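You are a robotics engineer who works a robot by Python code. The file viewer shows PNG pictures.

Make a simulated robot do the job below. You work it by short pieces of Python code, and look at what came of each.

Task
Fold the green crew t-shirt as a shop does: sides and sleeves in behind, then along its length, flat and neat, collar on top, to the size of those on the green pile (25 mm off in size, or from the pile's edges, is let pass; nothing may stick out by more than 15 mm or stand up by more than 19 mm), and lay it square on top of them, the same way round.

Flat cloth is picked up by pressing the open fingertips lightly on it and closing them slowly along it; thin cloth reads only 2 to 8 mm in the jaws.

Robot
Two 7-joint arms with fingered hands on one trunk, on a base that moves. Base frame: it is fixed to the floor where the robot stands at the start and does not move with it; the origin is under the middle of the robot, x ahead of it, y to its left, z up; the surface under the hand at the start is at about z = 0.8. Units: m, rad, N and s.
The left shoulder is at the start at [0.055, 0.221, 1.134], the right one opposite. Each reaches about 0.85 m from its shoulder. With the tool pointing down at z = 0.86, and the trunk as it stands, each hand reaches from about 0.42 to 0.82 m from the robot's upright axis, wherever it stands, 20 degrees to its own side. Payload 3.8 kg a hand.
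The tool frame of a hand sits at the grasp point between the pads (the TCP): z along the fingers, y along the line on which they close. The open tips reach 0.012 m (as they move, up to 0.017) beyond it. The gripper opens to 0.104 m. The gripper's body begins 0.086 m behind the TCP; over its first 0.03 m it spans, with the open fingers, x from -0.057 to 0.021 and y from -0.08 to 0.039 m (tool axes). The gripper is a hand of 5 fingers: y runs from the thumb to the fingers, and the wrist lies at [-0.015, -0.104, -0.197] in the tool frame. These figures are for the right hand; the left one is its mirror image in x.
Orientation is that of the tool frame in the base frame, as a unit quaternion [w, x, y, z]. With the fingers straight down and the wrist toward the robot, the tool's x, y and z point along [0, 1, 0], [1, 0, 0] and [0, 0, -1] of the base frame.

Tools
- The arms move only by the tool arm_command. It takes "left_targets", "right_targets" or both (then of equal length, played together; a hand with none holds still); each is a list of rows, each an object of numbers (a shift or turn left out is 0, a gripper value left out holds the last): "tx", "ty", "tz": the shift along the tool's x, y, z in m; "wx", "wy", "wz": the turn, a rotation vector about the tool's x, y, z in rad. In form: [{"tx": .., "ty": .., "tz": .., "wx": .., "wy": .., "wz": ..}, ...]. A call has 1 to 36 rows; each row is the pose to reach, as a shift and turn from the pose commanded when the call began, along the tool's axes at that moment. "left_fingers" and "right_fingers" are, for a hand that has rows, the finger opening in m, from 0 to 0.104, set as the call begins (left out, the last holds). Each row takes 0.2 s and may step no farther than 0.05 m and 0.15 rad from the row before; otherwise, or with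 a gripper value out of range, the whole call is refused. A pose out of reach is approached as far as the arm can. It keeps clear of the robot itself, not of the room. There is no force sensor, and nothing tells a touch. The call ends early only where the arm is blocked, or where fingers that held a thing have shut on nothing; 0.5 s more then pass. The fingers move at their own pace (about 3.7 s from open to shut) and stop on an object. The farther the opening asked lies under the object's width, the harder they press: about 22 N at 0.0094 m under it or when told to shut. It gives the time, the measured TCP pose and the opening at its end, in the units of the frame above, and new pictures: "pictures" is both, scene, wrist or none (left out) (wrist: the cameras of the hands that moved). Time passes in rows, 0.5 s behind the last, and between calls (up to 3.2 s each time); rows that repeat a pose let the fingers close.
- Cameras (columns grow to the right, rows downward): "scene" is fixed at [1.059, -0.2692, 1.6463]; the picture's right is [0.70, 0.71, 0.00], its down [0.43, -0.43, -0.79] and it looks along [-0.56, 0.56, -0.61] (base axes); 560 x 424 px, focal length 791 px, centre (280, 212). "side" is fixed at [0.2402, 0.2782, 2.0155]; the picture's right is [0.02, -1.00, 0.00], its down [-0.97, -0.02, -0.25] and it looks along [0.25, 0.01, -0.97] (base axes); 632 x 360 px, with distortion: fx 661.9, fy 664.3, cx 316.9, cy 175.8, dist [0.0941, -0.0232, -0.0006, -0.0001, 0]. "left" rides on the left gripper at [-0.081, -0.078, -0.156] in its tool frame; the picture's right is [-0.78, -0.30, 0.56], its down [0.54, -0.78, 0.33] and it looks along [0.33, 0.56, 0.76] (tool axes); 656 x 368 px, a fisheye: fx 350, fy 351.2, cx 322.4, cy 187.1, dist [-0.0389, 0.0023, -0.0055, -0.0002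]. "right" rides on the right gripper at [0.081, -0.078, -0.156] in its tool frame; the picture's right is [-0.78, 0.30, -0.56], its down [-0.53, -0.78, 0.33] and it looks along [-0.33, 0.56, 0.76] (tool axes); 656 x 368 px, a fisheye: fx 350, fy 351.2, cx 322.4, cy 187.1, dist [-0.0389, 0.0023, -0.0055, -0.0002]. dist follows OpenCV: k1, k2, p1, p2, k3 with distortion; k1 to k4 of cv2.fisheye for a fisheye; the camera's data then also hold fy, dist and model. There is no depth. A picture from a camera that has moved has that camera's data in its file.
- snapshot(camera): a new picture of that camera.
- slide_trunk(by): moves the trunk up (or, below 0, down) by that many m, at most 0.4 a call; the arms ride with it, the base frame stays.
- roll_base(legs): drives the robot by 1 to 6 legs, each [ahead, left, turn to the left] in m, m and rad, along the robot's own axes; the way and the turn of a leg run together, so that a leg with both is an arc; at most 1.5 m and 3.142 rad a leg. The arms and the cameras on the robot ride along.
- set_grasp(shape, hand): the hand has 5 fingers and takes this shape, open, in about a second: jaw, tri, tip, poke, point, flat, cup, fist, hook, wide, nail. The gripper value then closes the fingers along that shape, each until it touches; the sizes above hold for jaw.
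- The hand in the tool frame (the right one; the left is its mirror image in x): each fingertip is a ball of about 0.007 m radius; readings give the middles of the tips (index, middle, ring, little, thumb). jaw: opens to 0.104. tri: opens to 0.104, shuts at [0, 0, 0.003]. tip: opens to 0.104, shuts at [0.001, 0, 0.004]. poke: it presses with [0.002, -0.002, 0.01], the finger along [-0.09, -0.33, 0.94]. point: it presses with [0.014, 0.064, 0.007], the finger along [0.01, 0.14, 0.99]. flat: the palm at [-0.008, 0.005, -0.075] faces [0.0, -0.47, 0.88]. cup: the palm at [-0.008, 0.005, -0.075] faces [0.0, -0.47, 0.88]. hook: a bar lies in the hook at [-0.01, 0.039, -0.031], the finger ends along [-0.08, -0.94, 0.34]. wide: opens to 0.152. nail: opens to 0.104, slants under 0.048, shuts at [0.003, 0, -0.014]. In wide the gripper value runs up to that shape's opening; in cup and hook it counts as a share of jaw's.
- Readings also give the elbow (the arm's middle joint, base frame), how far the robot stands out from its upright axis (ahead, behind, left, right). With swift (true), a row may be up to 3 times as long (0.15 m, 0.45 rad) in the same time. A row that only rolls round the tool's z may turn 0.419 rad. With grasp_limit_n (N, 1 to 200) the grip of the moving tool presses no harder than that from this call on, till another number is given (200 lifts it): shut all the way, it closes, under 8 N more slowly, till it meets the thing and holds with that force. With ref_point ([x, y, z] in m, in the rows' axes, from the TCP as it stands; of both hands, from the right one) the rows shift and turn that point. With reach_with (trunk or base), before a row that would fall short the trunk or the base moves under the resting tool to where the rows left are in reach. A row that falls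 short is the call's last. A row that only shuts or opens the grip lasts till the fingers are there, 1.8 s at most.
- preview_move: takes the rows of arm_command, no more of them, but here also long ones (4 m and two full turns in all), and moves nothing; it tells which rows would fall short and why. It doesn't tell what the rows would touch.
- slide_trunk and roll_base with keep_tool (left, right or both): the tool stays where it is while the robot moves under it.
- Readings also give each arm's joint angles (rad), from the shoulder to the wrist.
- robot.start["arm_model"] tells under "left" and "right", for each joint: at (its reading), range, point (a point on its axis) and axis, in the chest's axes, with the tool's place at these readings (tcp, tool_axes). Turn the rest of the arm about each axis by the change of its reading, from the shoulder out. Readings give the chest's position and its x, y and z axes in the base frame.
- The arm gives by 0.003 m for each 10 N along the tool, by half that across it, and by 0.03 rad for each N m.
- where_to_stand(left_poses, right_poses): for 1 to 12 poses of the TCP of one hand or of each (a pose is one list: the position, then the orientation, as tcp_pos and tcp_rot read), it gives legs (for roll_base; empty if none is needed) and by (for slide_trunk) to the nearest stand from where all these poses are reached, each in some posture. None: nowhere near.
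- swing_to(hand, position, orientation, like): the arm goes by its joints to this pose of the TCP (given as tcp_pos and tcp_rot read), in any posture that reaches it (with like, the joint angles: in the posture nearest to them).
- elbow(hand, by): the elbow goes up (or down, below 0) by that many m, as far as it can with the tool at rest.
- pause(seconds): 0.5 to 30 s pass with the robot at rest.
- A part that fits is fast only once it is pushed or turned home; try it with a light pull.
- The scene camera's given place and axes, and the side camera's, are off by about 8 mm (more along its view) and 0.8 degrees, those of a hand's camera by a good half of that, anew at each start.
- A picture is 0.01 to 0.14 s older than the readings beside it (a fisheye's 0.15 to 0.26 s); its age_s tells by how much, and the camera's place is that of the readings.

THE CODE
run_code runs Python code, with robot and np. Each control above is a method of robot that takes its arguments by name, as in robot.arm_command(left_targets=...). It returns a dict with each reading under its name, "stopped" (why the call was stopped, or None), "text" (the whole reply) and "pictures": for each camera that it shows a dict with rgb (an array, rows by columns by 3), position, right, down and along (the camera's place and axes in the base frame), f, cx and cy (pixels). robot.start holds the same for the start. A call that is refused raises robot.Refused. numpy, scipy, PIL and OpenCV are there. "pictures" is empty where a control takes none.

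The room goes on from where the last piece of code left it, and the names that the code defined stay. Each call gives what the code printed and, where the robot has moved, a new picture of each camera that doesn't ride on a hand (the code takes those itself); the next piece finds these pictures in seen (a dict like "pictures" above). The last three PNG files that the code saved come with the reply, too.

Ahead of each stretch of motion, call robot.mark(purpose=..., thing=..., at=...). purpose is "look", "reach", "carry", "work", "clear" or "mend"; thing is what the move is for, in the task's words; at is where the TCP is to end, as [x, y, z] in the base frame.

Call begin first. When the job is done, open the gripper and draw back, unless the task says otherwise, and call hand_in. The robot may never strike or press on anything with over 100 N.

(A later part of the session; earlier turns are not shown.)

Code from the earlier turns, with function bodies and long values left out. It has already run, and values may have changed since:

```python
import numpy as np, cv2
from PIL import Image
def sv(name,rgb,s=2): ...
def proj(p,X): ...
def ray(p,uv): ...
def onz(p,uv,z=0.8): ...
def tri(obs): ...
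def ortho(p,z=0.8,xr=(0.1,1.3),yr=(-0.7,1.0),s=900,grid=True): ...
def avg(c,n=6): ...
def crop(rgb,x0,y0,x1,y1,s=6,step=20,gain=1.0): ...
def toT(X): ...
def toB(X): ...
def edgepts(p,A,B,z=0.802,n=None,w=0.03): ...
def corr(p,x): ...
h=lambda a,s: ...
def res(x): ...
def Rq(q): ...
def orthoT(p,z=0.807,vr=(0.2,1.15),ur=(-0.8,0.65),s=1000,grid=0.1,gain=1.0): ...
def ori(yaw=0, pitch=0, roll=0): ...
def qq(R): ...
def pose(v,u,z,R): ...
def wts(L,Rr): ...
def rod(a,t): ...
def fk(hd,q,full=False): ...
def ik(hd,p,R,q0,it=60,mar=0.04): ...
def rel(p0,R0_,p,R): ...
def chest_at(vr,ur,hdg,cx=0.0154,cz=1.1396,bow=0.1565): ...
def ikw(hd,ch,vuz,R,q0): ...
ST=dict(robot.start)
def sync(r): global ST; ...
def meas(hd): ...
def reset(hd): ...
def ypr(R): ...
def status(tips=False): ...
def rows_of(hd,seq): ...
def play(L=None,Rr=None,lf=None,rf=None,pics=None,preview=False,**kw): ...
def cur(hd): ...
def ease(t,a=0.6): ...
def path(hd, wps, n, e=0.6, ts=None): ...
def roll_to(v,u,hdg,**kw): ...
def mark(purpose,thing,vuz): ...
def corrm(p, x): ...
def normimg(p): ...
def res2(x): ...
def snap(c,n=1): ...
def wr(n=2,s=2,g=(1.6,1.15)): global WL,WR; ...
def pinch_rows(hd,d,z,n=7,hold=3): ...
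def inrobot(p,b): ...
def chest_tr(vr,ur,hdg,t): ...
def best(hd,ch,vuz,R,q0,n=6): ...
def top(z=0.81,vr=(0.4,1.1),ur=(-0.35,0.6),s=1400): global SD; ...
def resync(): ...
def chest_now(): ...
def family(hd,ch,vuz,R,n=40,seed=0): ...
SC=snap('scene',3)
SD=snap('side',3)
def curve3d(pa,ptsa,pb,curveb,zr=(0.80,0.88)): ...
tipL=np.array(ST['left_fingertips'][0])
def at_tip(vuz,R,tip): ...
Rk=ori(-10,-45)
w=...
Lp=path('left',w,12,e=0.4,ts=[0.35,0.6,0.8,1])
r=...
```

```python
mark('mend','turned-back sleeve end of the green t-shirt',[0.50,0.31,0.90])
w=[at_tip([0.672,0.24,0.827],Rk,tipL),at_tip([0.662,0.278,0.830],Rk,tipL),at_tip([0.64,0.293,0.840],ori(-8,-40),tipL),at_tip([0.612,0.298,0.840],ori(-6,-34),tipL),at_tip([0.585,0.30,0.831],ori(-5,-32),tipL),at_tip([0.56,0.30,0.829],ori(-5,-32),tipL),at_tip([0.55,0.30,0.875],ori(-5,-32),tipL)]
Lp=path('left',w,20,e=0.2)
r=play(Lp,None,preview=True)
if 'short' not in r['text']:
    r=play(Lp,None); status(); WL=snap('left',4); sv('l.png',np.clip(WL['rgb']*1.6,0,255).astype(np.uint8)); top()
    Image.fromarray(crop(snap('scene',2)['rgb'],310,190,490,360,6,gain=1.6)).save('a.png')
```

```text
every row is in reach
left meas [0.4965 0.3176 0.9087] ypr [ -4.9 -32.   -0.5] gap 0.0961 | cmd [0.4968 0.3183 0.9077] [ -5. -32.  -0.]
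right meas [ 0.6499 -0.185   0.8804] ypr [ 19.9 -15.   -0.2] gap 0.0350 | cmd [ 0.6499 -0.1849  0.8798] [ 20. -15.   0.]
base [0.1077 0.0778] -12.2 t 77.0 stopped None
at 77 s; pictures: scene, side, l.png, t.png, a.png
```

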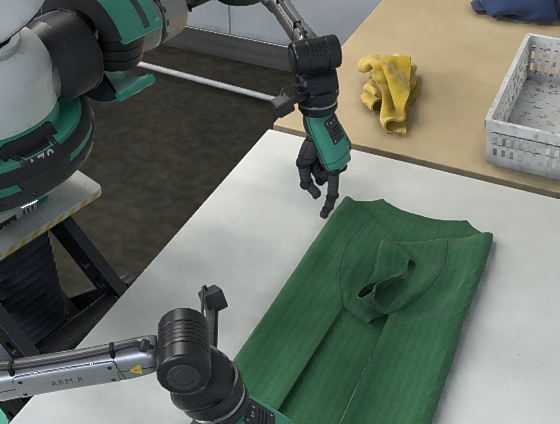

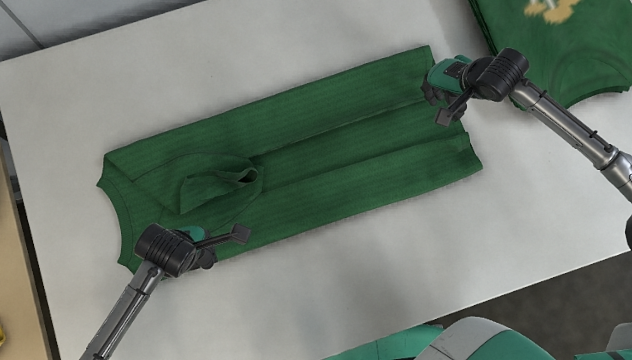

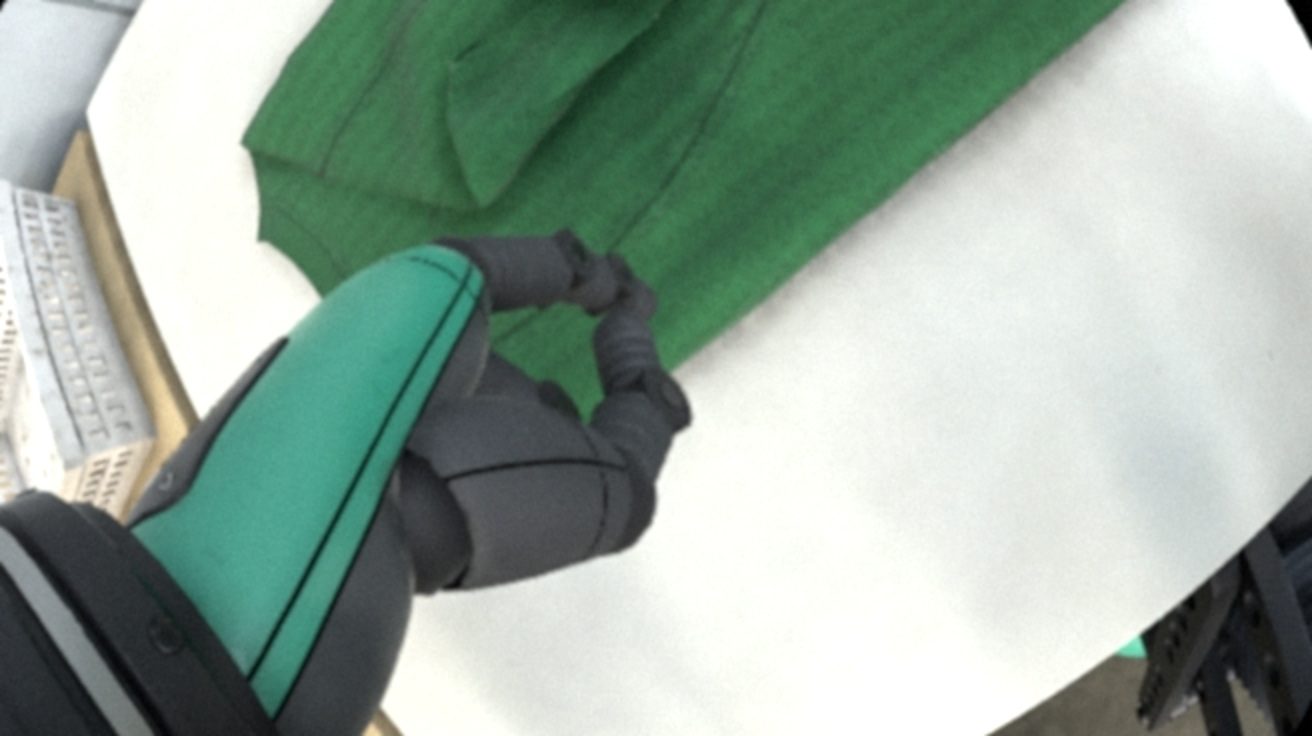

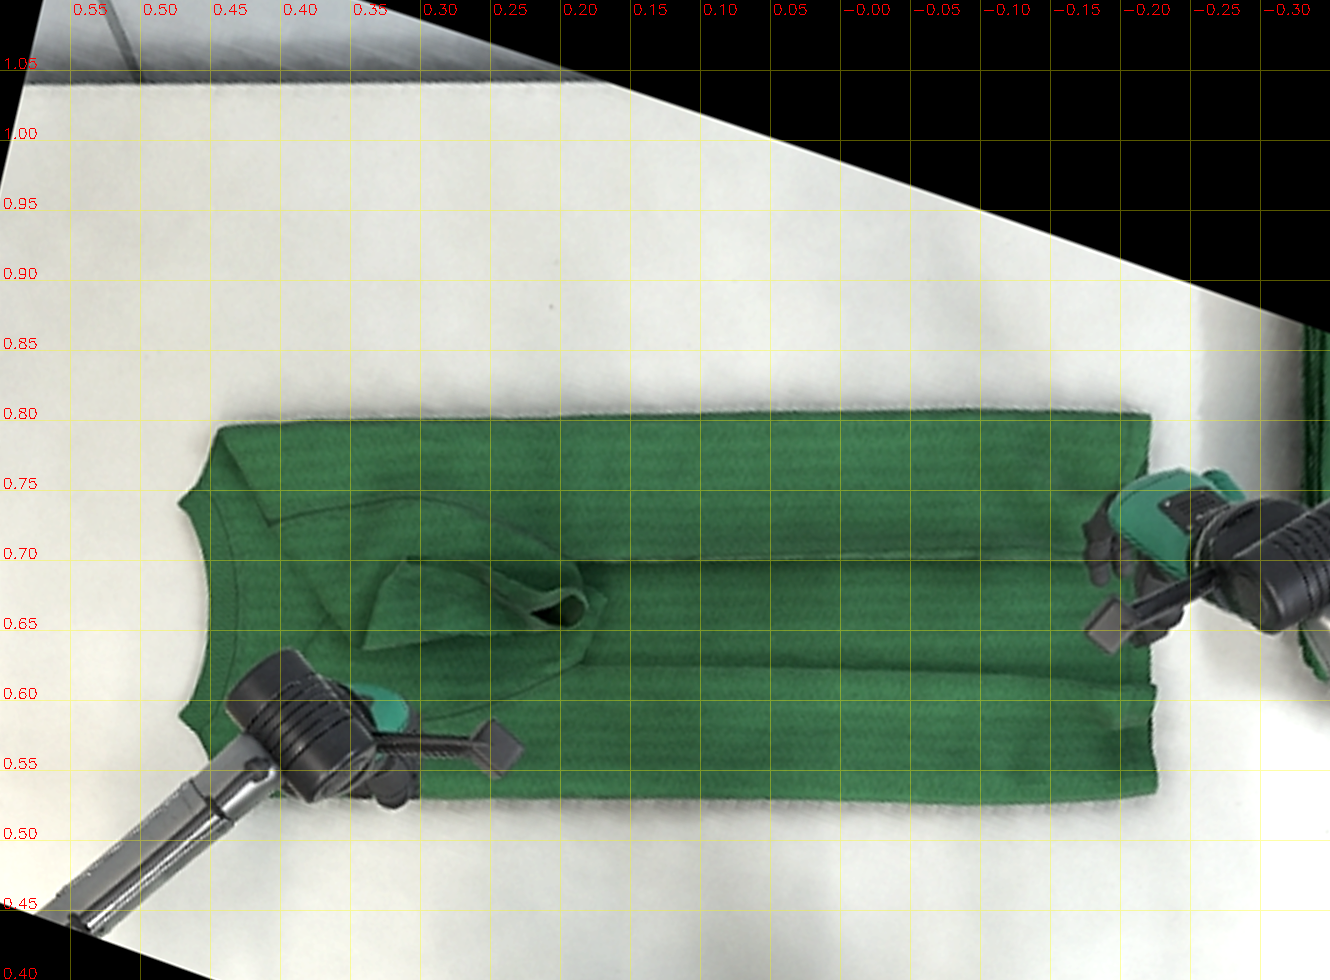

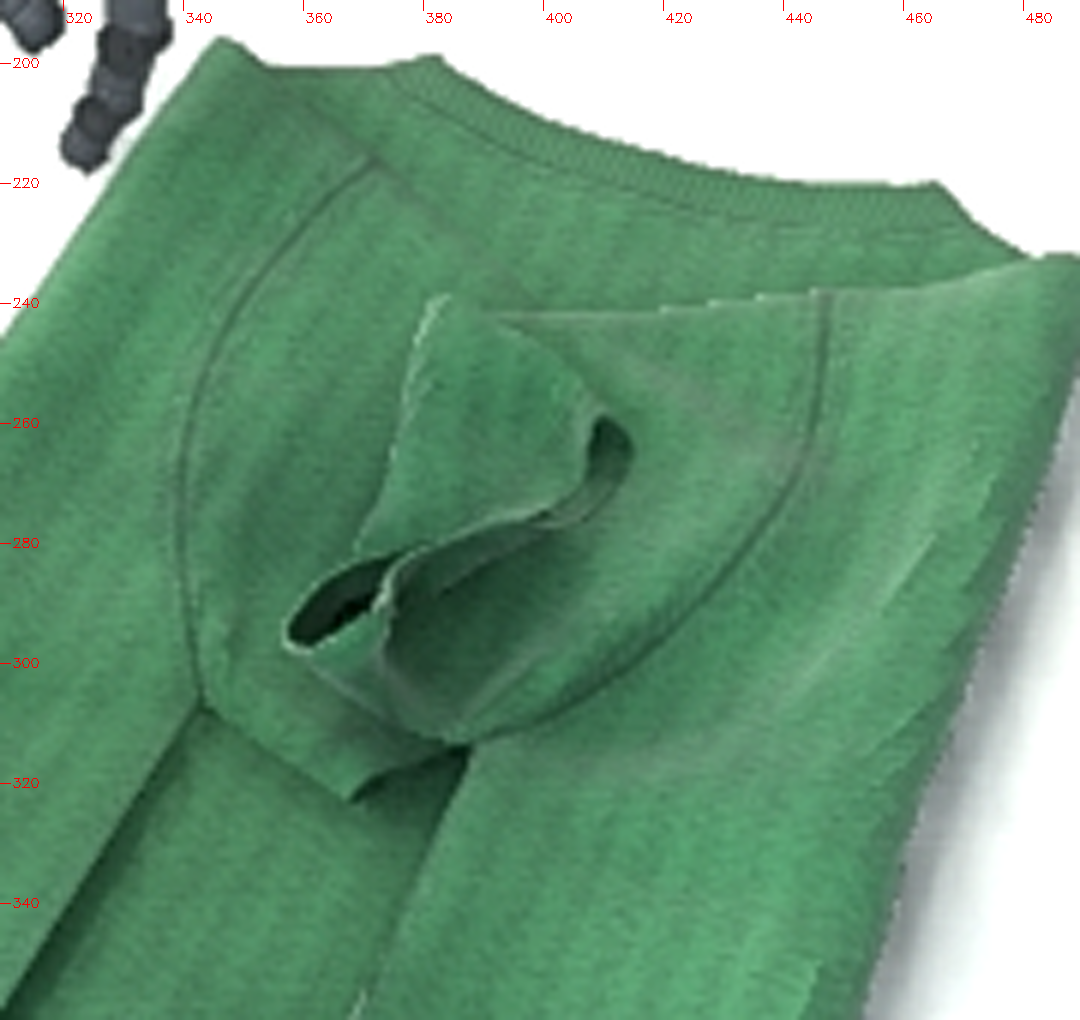

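```python
SC=snap('scene',3); SD=snap('side',3)
Image.fromarray(crop(SC['rgb'],340,225,450,330,9,gain=1.7,step=10)).save('a.png')
Image.fromarray(crop(SD['rgb'],165,145,275,225,10,gain=1.9,step=10)).save('b.png')
```

```text
at 77 s; pictures: a.png, b.png
```

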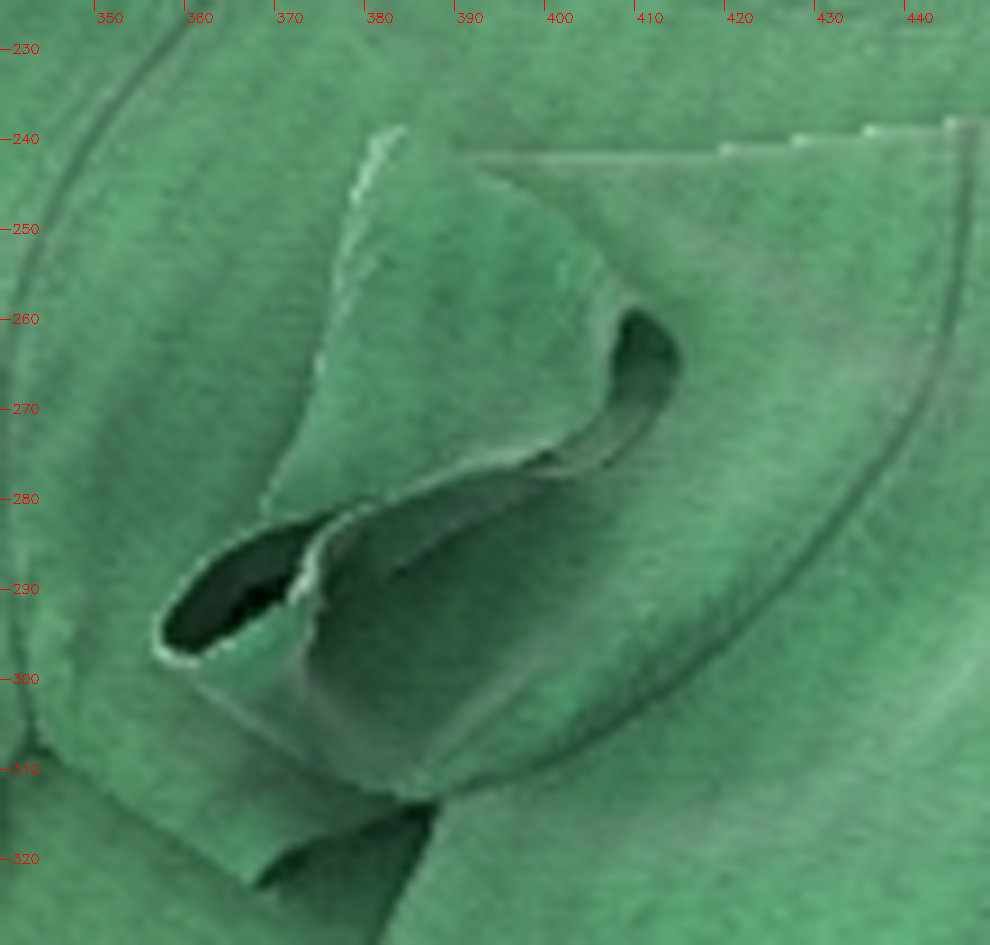

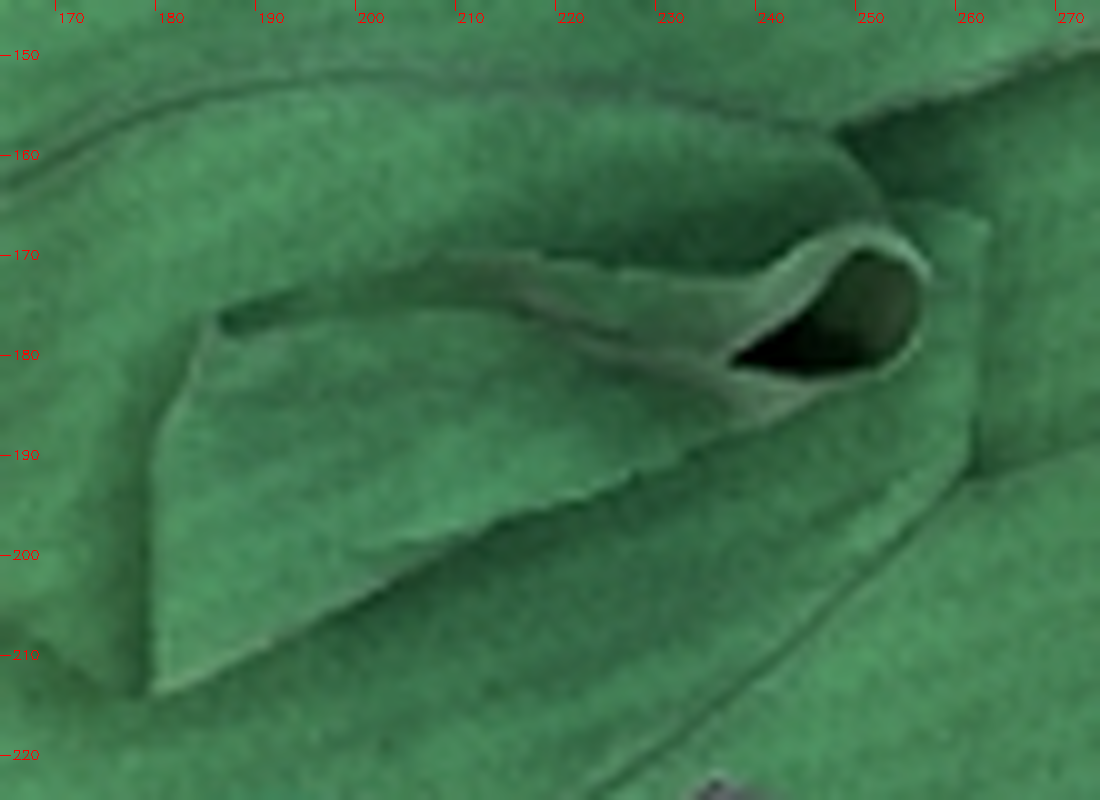

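```python
mark('mend','turned-back sleeve end of the green t-shirt',[0.676,0.284,0.826])
r=sync(robot.set_grasp(shape='jaw',hand='left')); resync()
Lp=path('left',[([0.62,0.292,0.895],ori(0,-10)),([0.676,0.284,0.865],ori(4,0)),([0.678,0.284,0.8255],ori(4,1.5))],17,e=0.4,ts=[0.4,0.72,1])
r=play(Lp,None,lf=0.032); status(True)
WL=snap('left',4); a=np.clip(WL['rgb']*1.6,0,255).astype(np.uint8)
r=play(pinch_rows('left',[-0.012,0],0.825,6,2),None,lf=0); status(True)
WL=snap('left',4); b=np.clip(WL['rgb']*1.6,0,255).astype(np.uint8)
r=play(path('left',[([0.652,0.284,0.858],ori(4,12))],4),None); status()
WL=snap('left',4); c=np.clip(WL['rgb']*1.6,0,255).astype(np.uint8)
Image.fromarray(cv2.resize(np.vstack([a,b,c])[:,150:550],None,fx=1.6,fy=1.6)).save('l.png')
Image.fromarray(crop(snap('scene',2)['rgb'],310,190,490,360,6,gain=1.6)).save('a.png')
```

```text
left meas [0.6785 0.2851 0.8276] ypr [ 4.4  1.4 -0.2] gap 0.0316 | cmd [0.678  0.284  0.8255] [ 4.   1.5 -0. ]
   tips [[-0.0055, 0.0232, 0.005], [0.0107, 0.0233, 0.0038], [0.0273, 0.023, 0.0003], [0.0437, 0.026, -0.0119], [0.0003, -0.0237, 0.0031]]
right meas [ 0.6501 -0.185   0.8804] ypr [ 19.9 -15.   -0.2] gap 0.0350 | cmd [ 0.65   -0.1849  0.8798] [ 20. -15.   0.]
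   tips [[0.0063, 0.0248, 0.0046], [-0.0104, 0.0248, 0.0042], [-0.0263, 0.0238, 0.0003], [-0.0427, 0.0267, -0.0125], [-0.0002, -0.0241, 0.003]]
base [0.1077 0.0778] -12.2 t 81.8 stopped None
left meas [0.6661 0.2846 0.8269] ypr [ 4.4  1.7 -0.1] gap 0.0000 | cmd [0.666 0.284 0.825] [ 4.   1.5 -0. ]
   tips [[-0.0054, 0.0051, 0.0049], [0.0121, -0.0006, 0.0041], [0.0272, 0.0, 0.0012], [0.0437, 0.0027, -0.0137], [0.0007, -0.0019, 0.0019]]
right meas [ 0.65   -0.185   0.8804] ypr [ 19.9 -15.   -0.2] gap 0.0350 | cmd [ 0.65   -0.1849  0.8798] [ 20. -15.   0.]
   tips [[0.0063, 0.0248, 0.0046], [-0.0104, 0.0248, 0.0042], [-0.0263, 0.0238, 0.0003], [-0.0427, 0.0267, -0.0125], [-0.0002, -0.0241, 0.003]]
base [0.1077 0.0778] -12.2 t 83.8 stopped None
left meas [0.6526 0.2847 0.8606] ypr [ 4.3 12.1 -0. ] gap 0.0000 | cmd [0.652 0.284 0.858] [ 4. 12. -0.]
right meas [ 0.65   -0.1849  0.8804] ypr [ 19.9 -15.   -0.2] gap 0.0350 | cmd [ 0.65   -0.1849  0.8798] [ 20. -15.   0.]
base [0.1077 0.0778] -12.2 t 85.3 stopped None
at 85 s; pictures: scene, side, l.png, a.png
```

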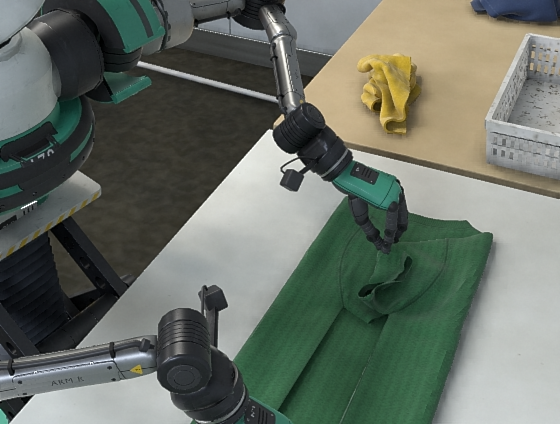

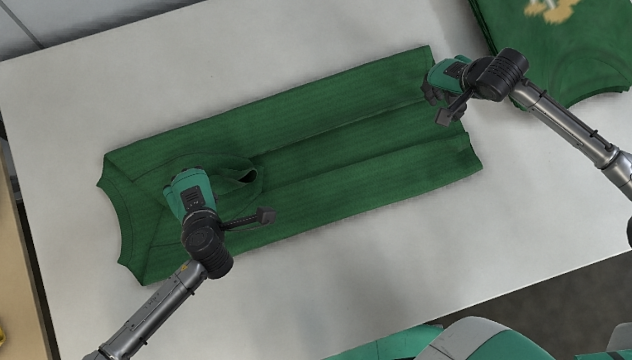

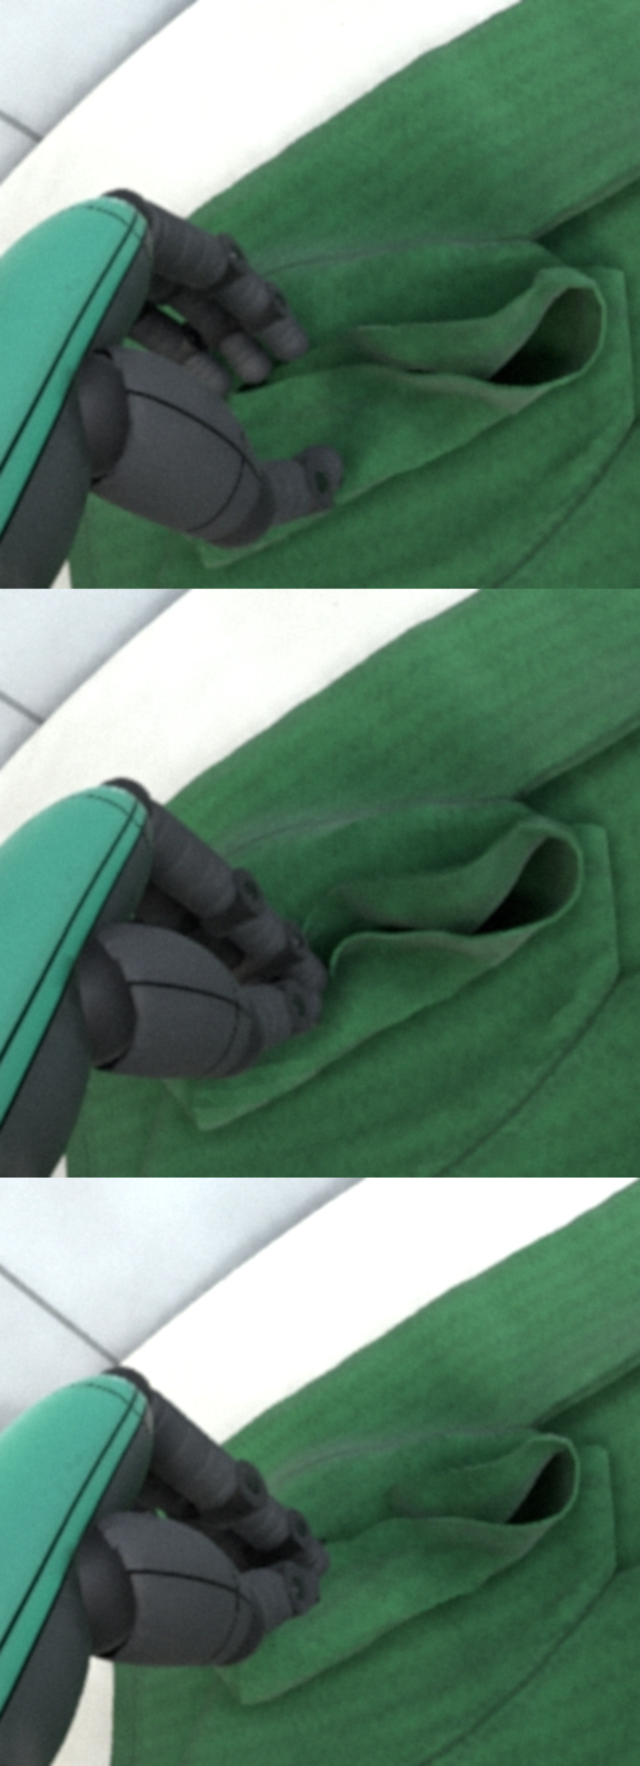

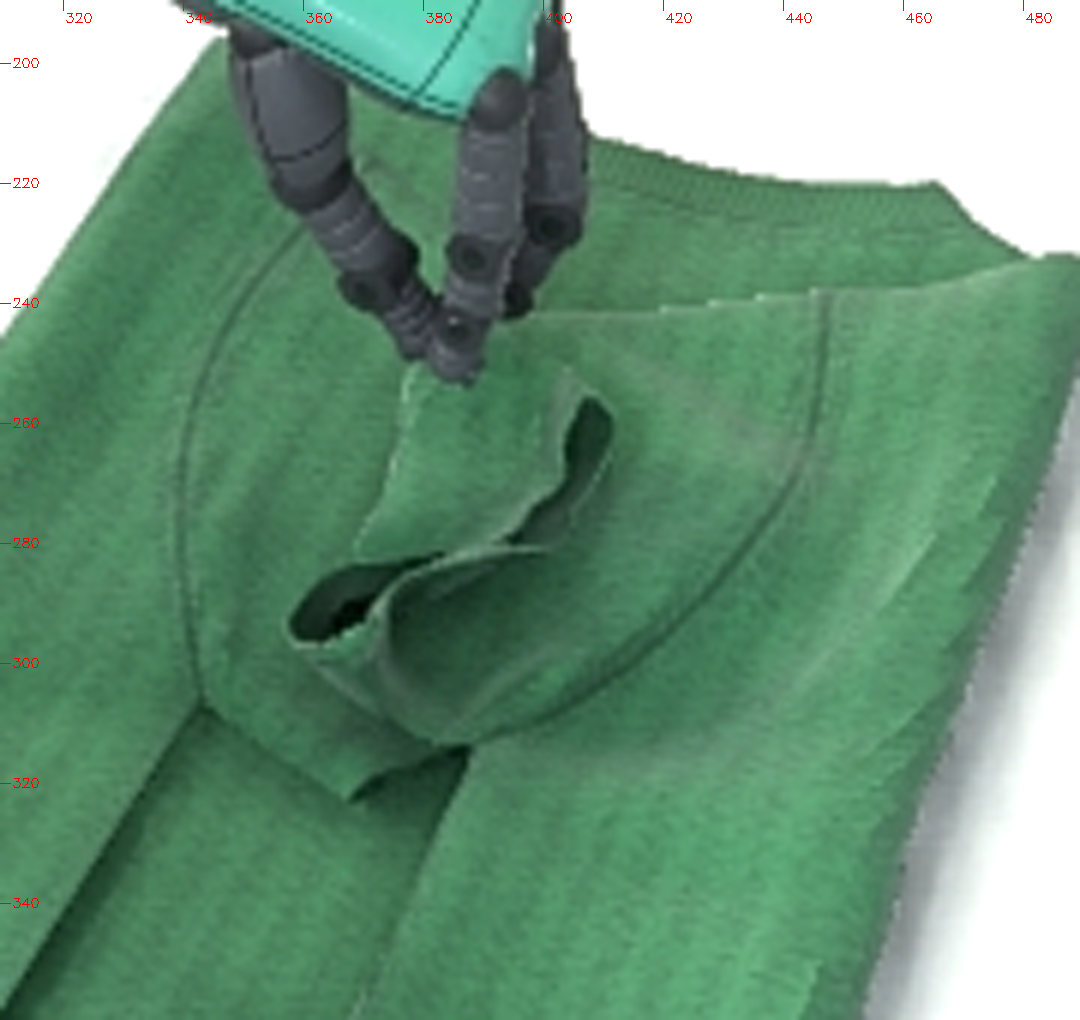

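```python
print('before: inner'); curve3d(SD,[(250,167),(241,172),(235,172),(225,171.5),(215,170),(205,170.5),(195,173)],SC,[(366,294),(372,291),(375,285),(381,281),(390,278),(398,277),(405,277),(411,272),(415,265)])
SC=snap('scene',3); WL=snap('left',6)
Image.fromarray(crop(SC['rgb'],340,235,440,325,10,gain=1.7,step=10)).save('a.png')
Image.fromarray(crop(WL['rgb'],320,130,540,340,5,gain=2.4,step=20)).save('b.png')
```

```text
before: inner
   (250, 167) [0.667 0.191 0.855] 0.1
   (241, 172) [0.665 0.209 0.849] 0.1
   (235, 172) [0.669 0.219 0.848] 0.2
   (225, 171.5) [0.677 0.237 0.844] 0.1
   (215, 170) [0.688 0.254 0.837] 0.0
   (205, 170.5) [0.696 0.272 0.827] 0.1
   (195, 173) [0.699 0.291 0.823] 0.1
at 85 s; pictures: a.png, b.png
```

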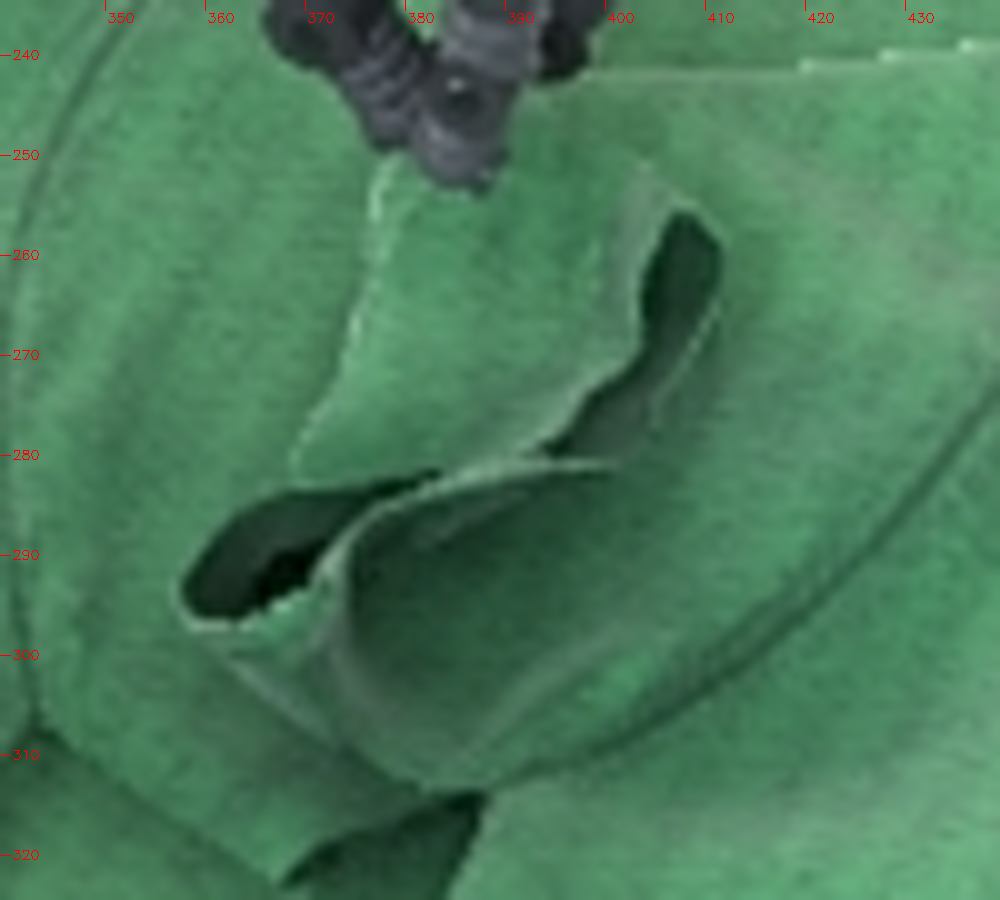

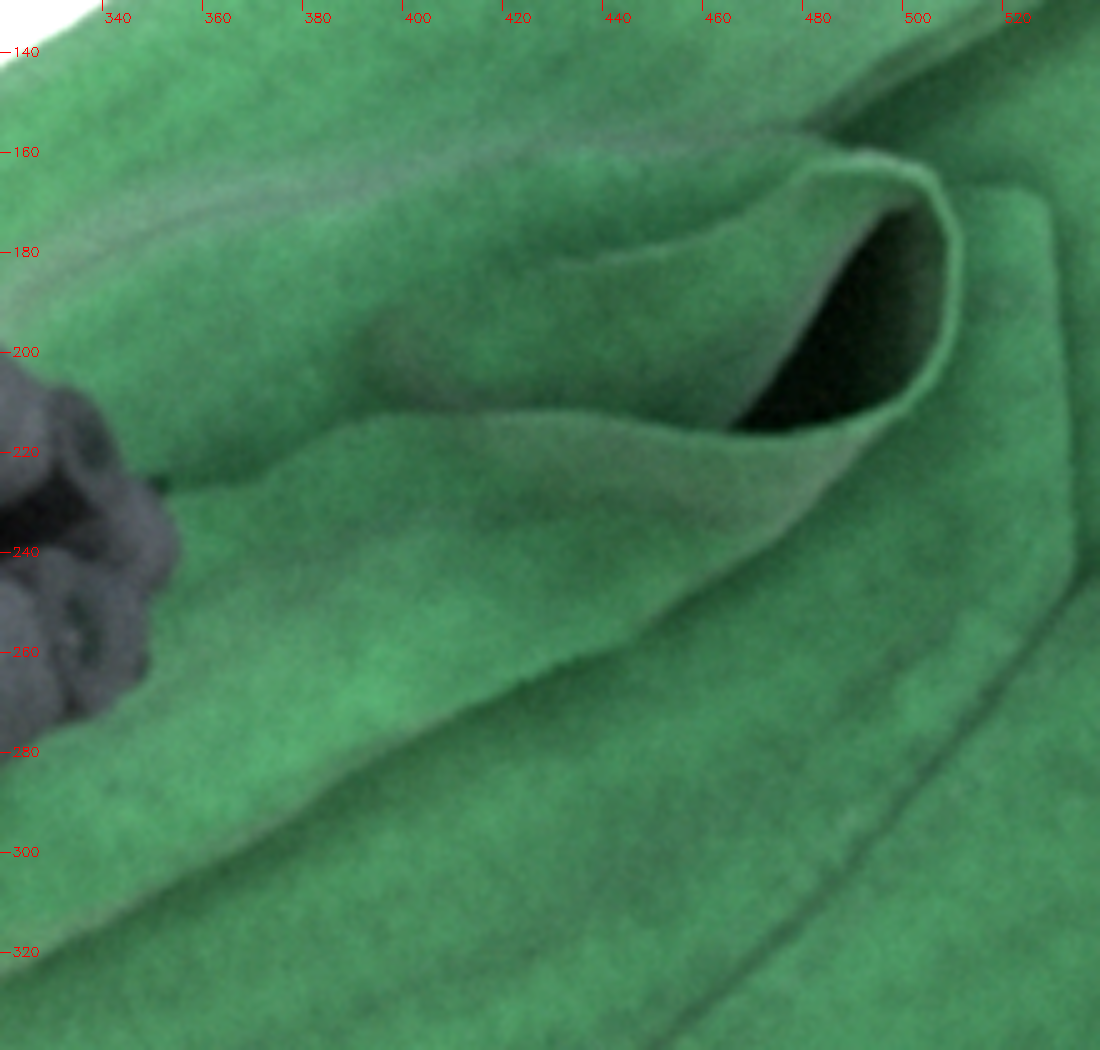

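```python
mark('mend','turned-back sleeve end of the green t-shirt',[0.635,0.24,0.872])
O20=ori(0,-20)
r=play(path('left',[([0.678,0.25,0.878],ori(0,-10)),([0.681,0.24,0.862],O20),([0.678,0.238,0.840],O20)],13,e=0.3,ts=[0.45,0.75,1]),None,lf=0.06)
WL=snap('left',4); a=np.clip(WL['rgb']*1.6,0,255).astype(np.uint8); a2=snap('scene',1)['rgb']
seq=path('left',[([0.660,0.238,0.831],O20)],10,e=0); seq+=[seq[-1]]*2
r=play(seq,None,lf=0); status(True)
WL=snap('left',4); b=np.clip(WL['rgb']*1.6,0,255).astype(np.uint8)
r=play(path('left',[([0.652,0.239,0.855],ori(0,-8)),([0.635,0.24,0.872],ori(0,8))],6),None); status()
WL=snap('left',4); c=np.clip(WL['rgb']*1.6,0,255).astype(np.uint8)
Image.fromarray(cv2.resize(np.hstack([k[:,200:500] for k in(a,b,c)]),None,fx=1.6,fy=1.6)).save('l.png')
Image.fromarray(np.hstack([crop(k,320,210,460,340,5,gain=1.6) for k in(a2,snap('scene',2)['rgb'])])).save('a.png')
```

```text
left meas [0.661  0.2387 0.833 ] ypr [  0.2 -19.9  -0.2] gap 0.0000 | cmd [0.66  0.238 0.831] [  0. -20.   0.]
   tips [[-0.0074, 0.0047, 0.0053], [0.0122, -0.0015, 0.0043], [0.028, 0.0004, 0.0], [0.0429, 0.0029, -0.0119], [0.0, -0.0061, 0.0042]]
right meas [ 0.65   -0.185   0.8804] ypr [ 19.9 -15.   -0.2] gap 0.0350 | cmd [ 0.65   -0.1849  0.8798] [ 20. -15.   0.]
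   tips [[0.0063, 0.0248, 0.0046], [-0.0104, 0.0248, 0.0042], [-0.0263, 0.0238, 0.0003], [-0.0427, 0.0267, -0.0125], [-0.0002, -0.0241, 0.003]]
base [0.1077 0.0778] -12.2 t 91.2 stopped None
left meas [0.636  0.241  0.8737] ypr [ 0.3  8.  -0.2] gap 0.0000 | cmd [0.635 0.24  0.872] [ 0.  8. -0.]
right meas [ 0.6501 -0.185   0.8803] ypr [ 19.9 -15.   -0.1] gap 0.0350 | cmd [ 0.65   -0.1849  0.8798] [ 20. -15.   0.]
base [0.1077 0.0778] -12.2 t 92.9 stopped None
at 93 s; pictures: scene, side, l.png, a.png
```

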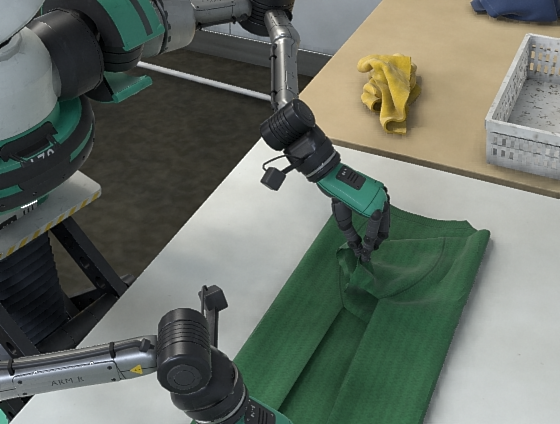

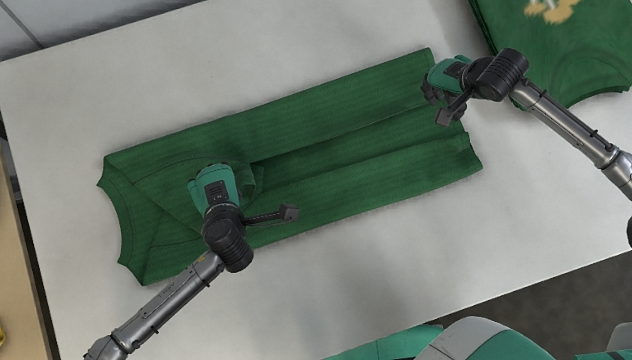

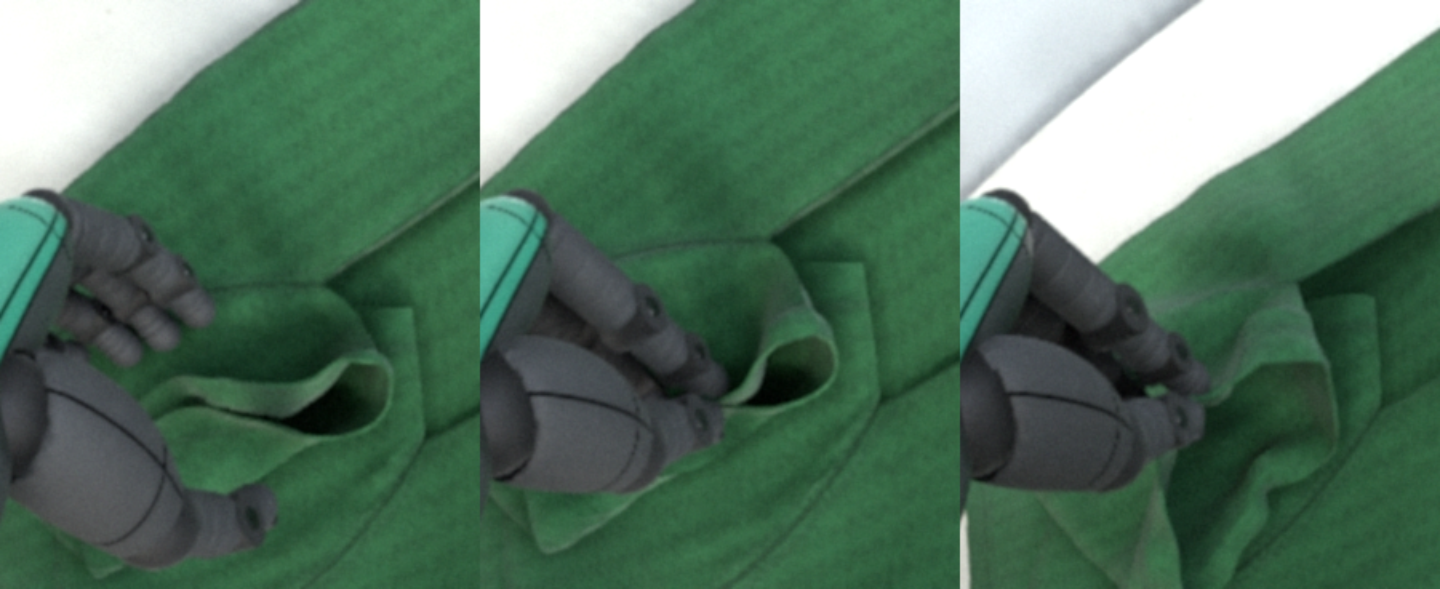

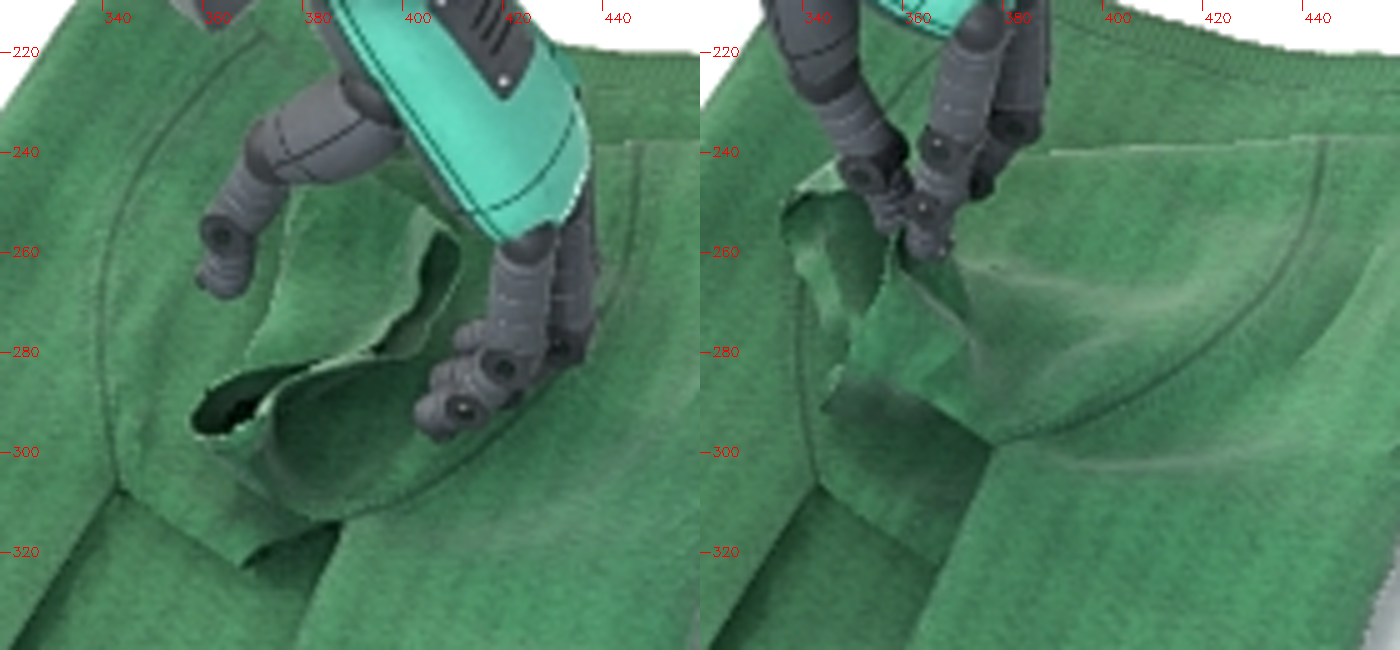

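```python
mark('mend','turned-back sleeve end of the green t-shirt',[0.626,0.24,0.836])
r=play(path('left',[([0.629,0.24,0.855],ori(0,25)),([0.626,0.24,0.836],ori(0,36))],6),None)
WL=snap('left',4); a=np.clip(WL['rgb']*1.6,0,255).astype(np.uint8)
mark('clear','sleeve of the green t-shirt',[0.58,0.17,0.91])
Lp=path('left',[([0.624,0.24,0.842],ori(0,32)),([0.595,0.238,0.852],ori(0,10)),([0.58,0.17,0.91],ori(10,0))],12,e=0.3,ts=[0.3,0.6,1])
r=play(Lp,None,preview=True)
if 'short' not in r['text']:
    r=play(Lp,None,lf=0.03); status()
WL=snap('left',4); b=np.clip(WL['rgb']*1.6,0,255).astype(np.uint8)
Image.fromarray(np.hstack([a,b])).save('l.png'); top()
Image.fromarray(crop(snap('scene',2)['rgb'],300,190,500,360,6,gain=1.6)).save('a.png')
```

```text
every row is in reach
left meas [0.5804 0.1705 0.9124] ypr [10.4  0.  -0.3] gap 0.0298 | cmd [0.58 0.17 0.91] [10. -0.  0.]
right meas [ 0.6503 -0.185   0.88  ] ypr [ 19.9 -15.1  -0.1] gap 0.0350 | cmd [ 0.65   -0.1849  0.8798] [ 20. -15.   0.]
base [0.1077 0.0778] -12.2 t 97.4 stopped None
at 97 s; pictures: scene, side, l.png, t.png, a.png
```

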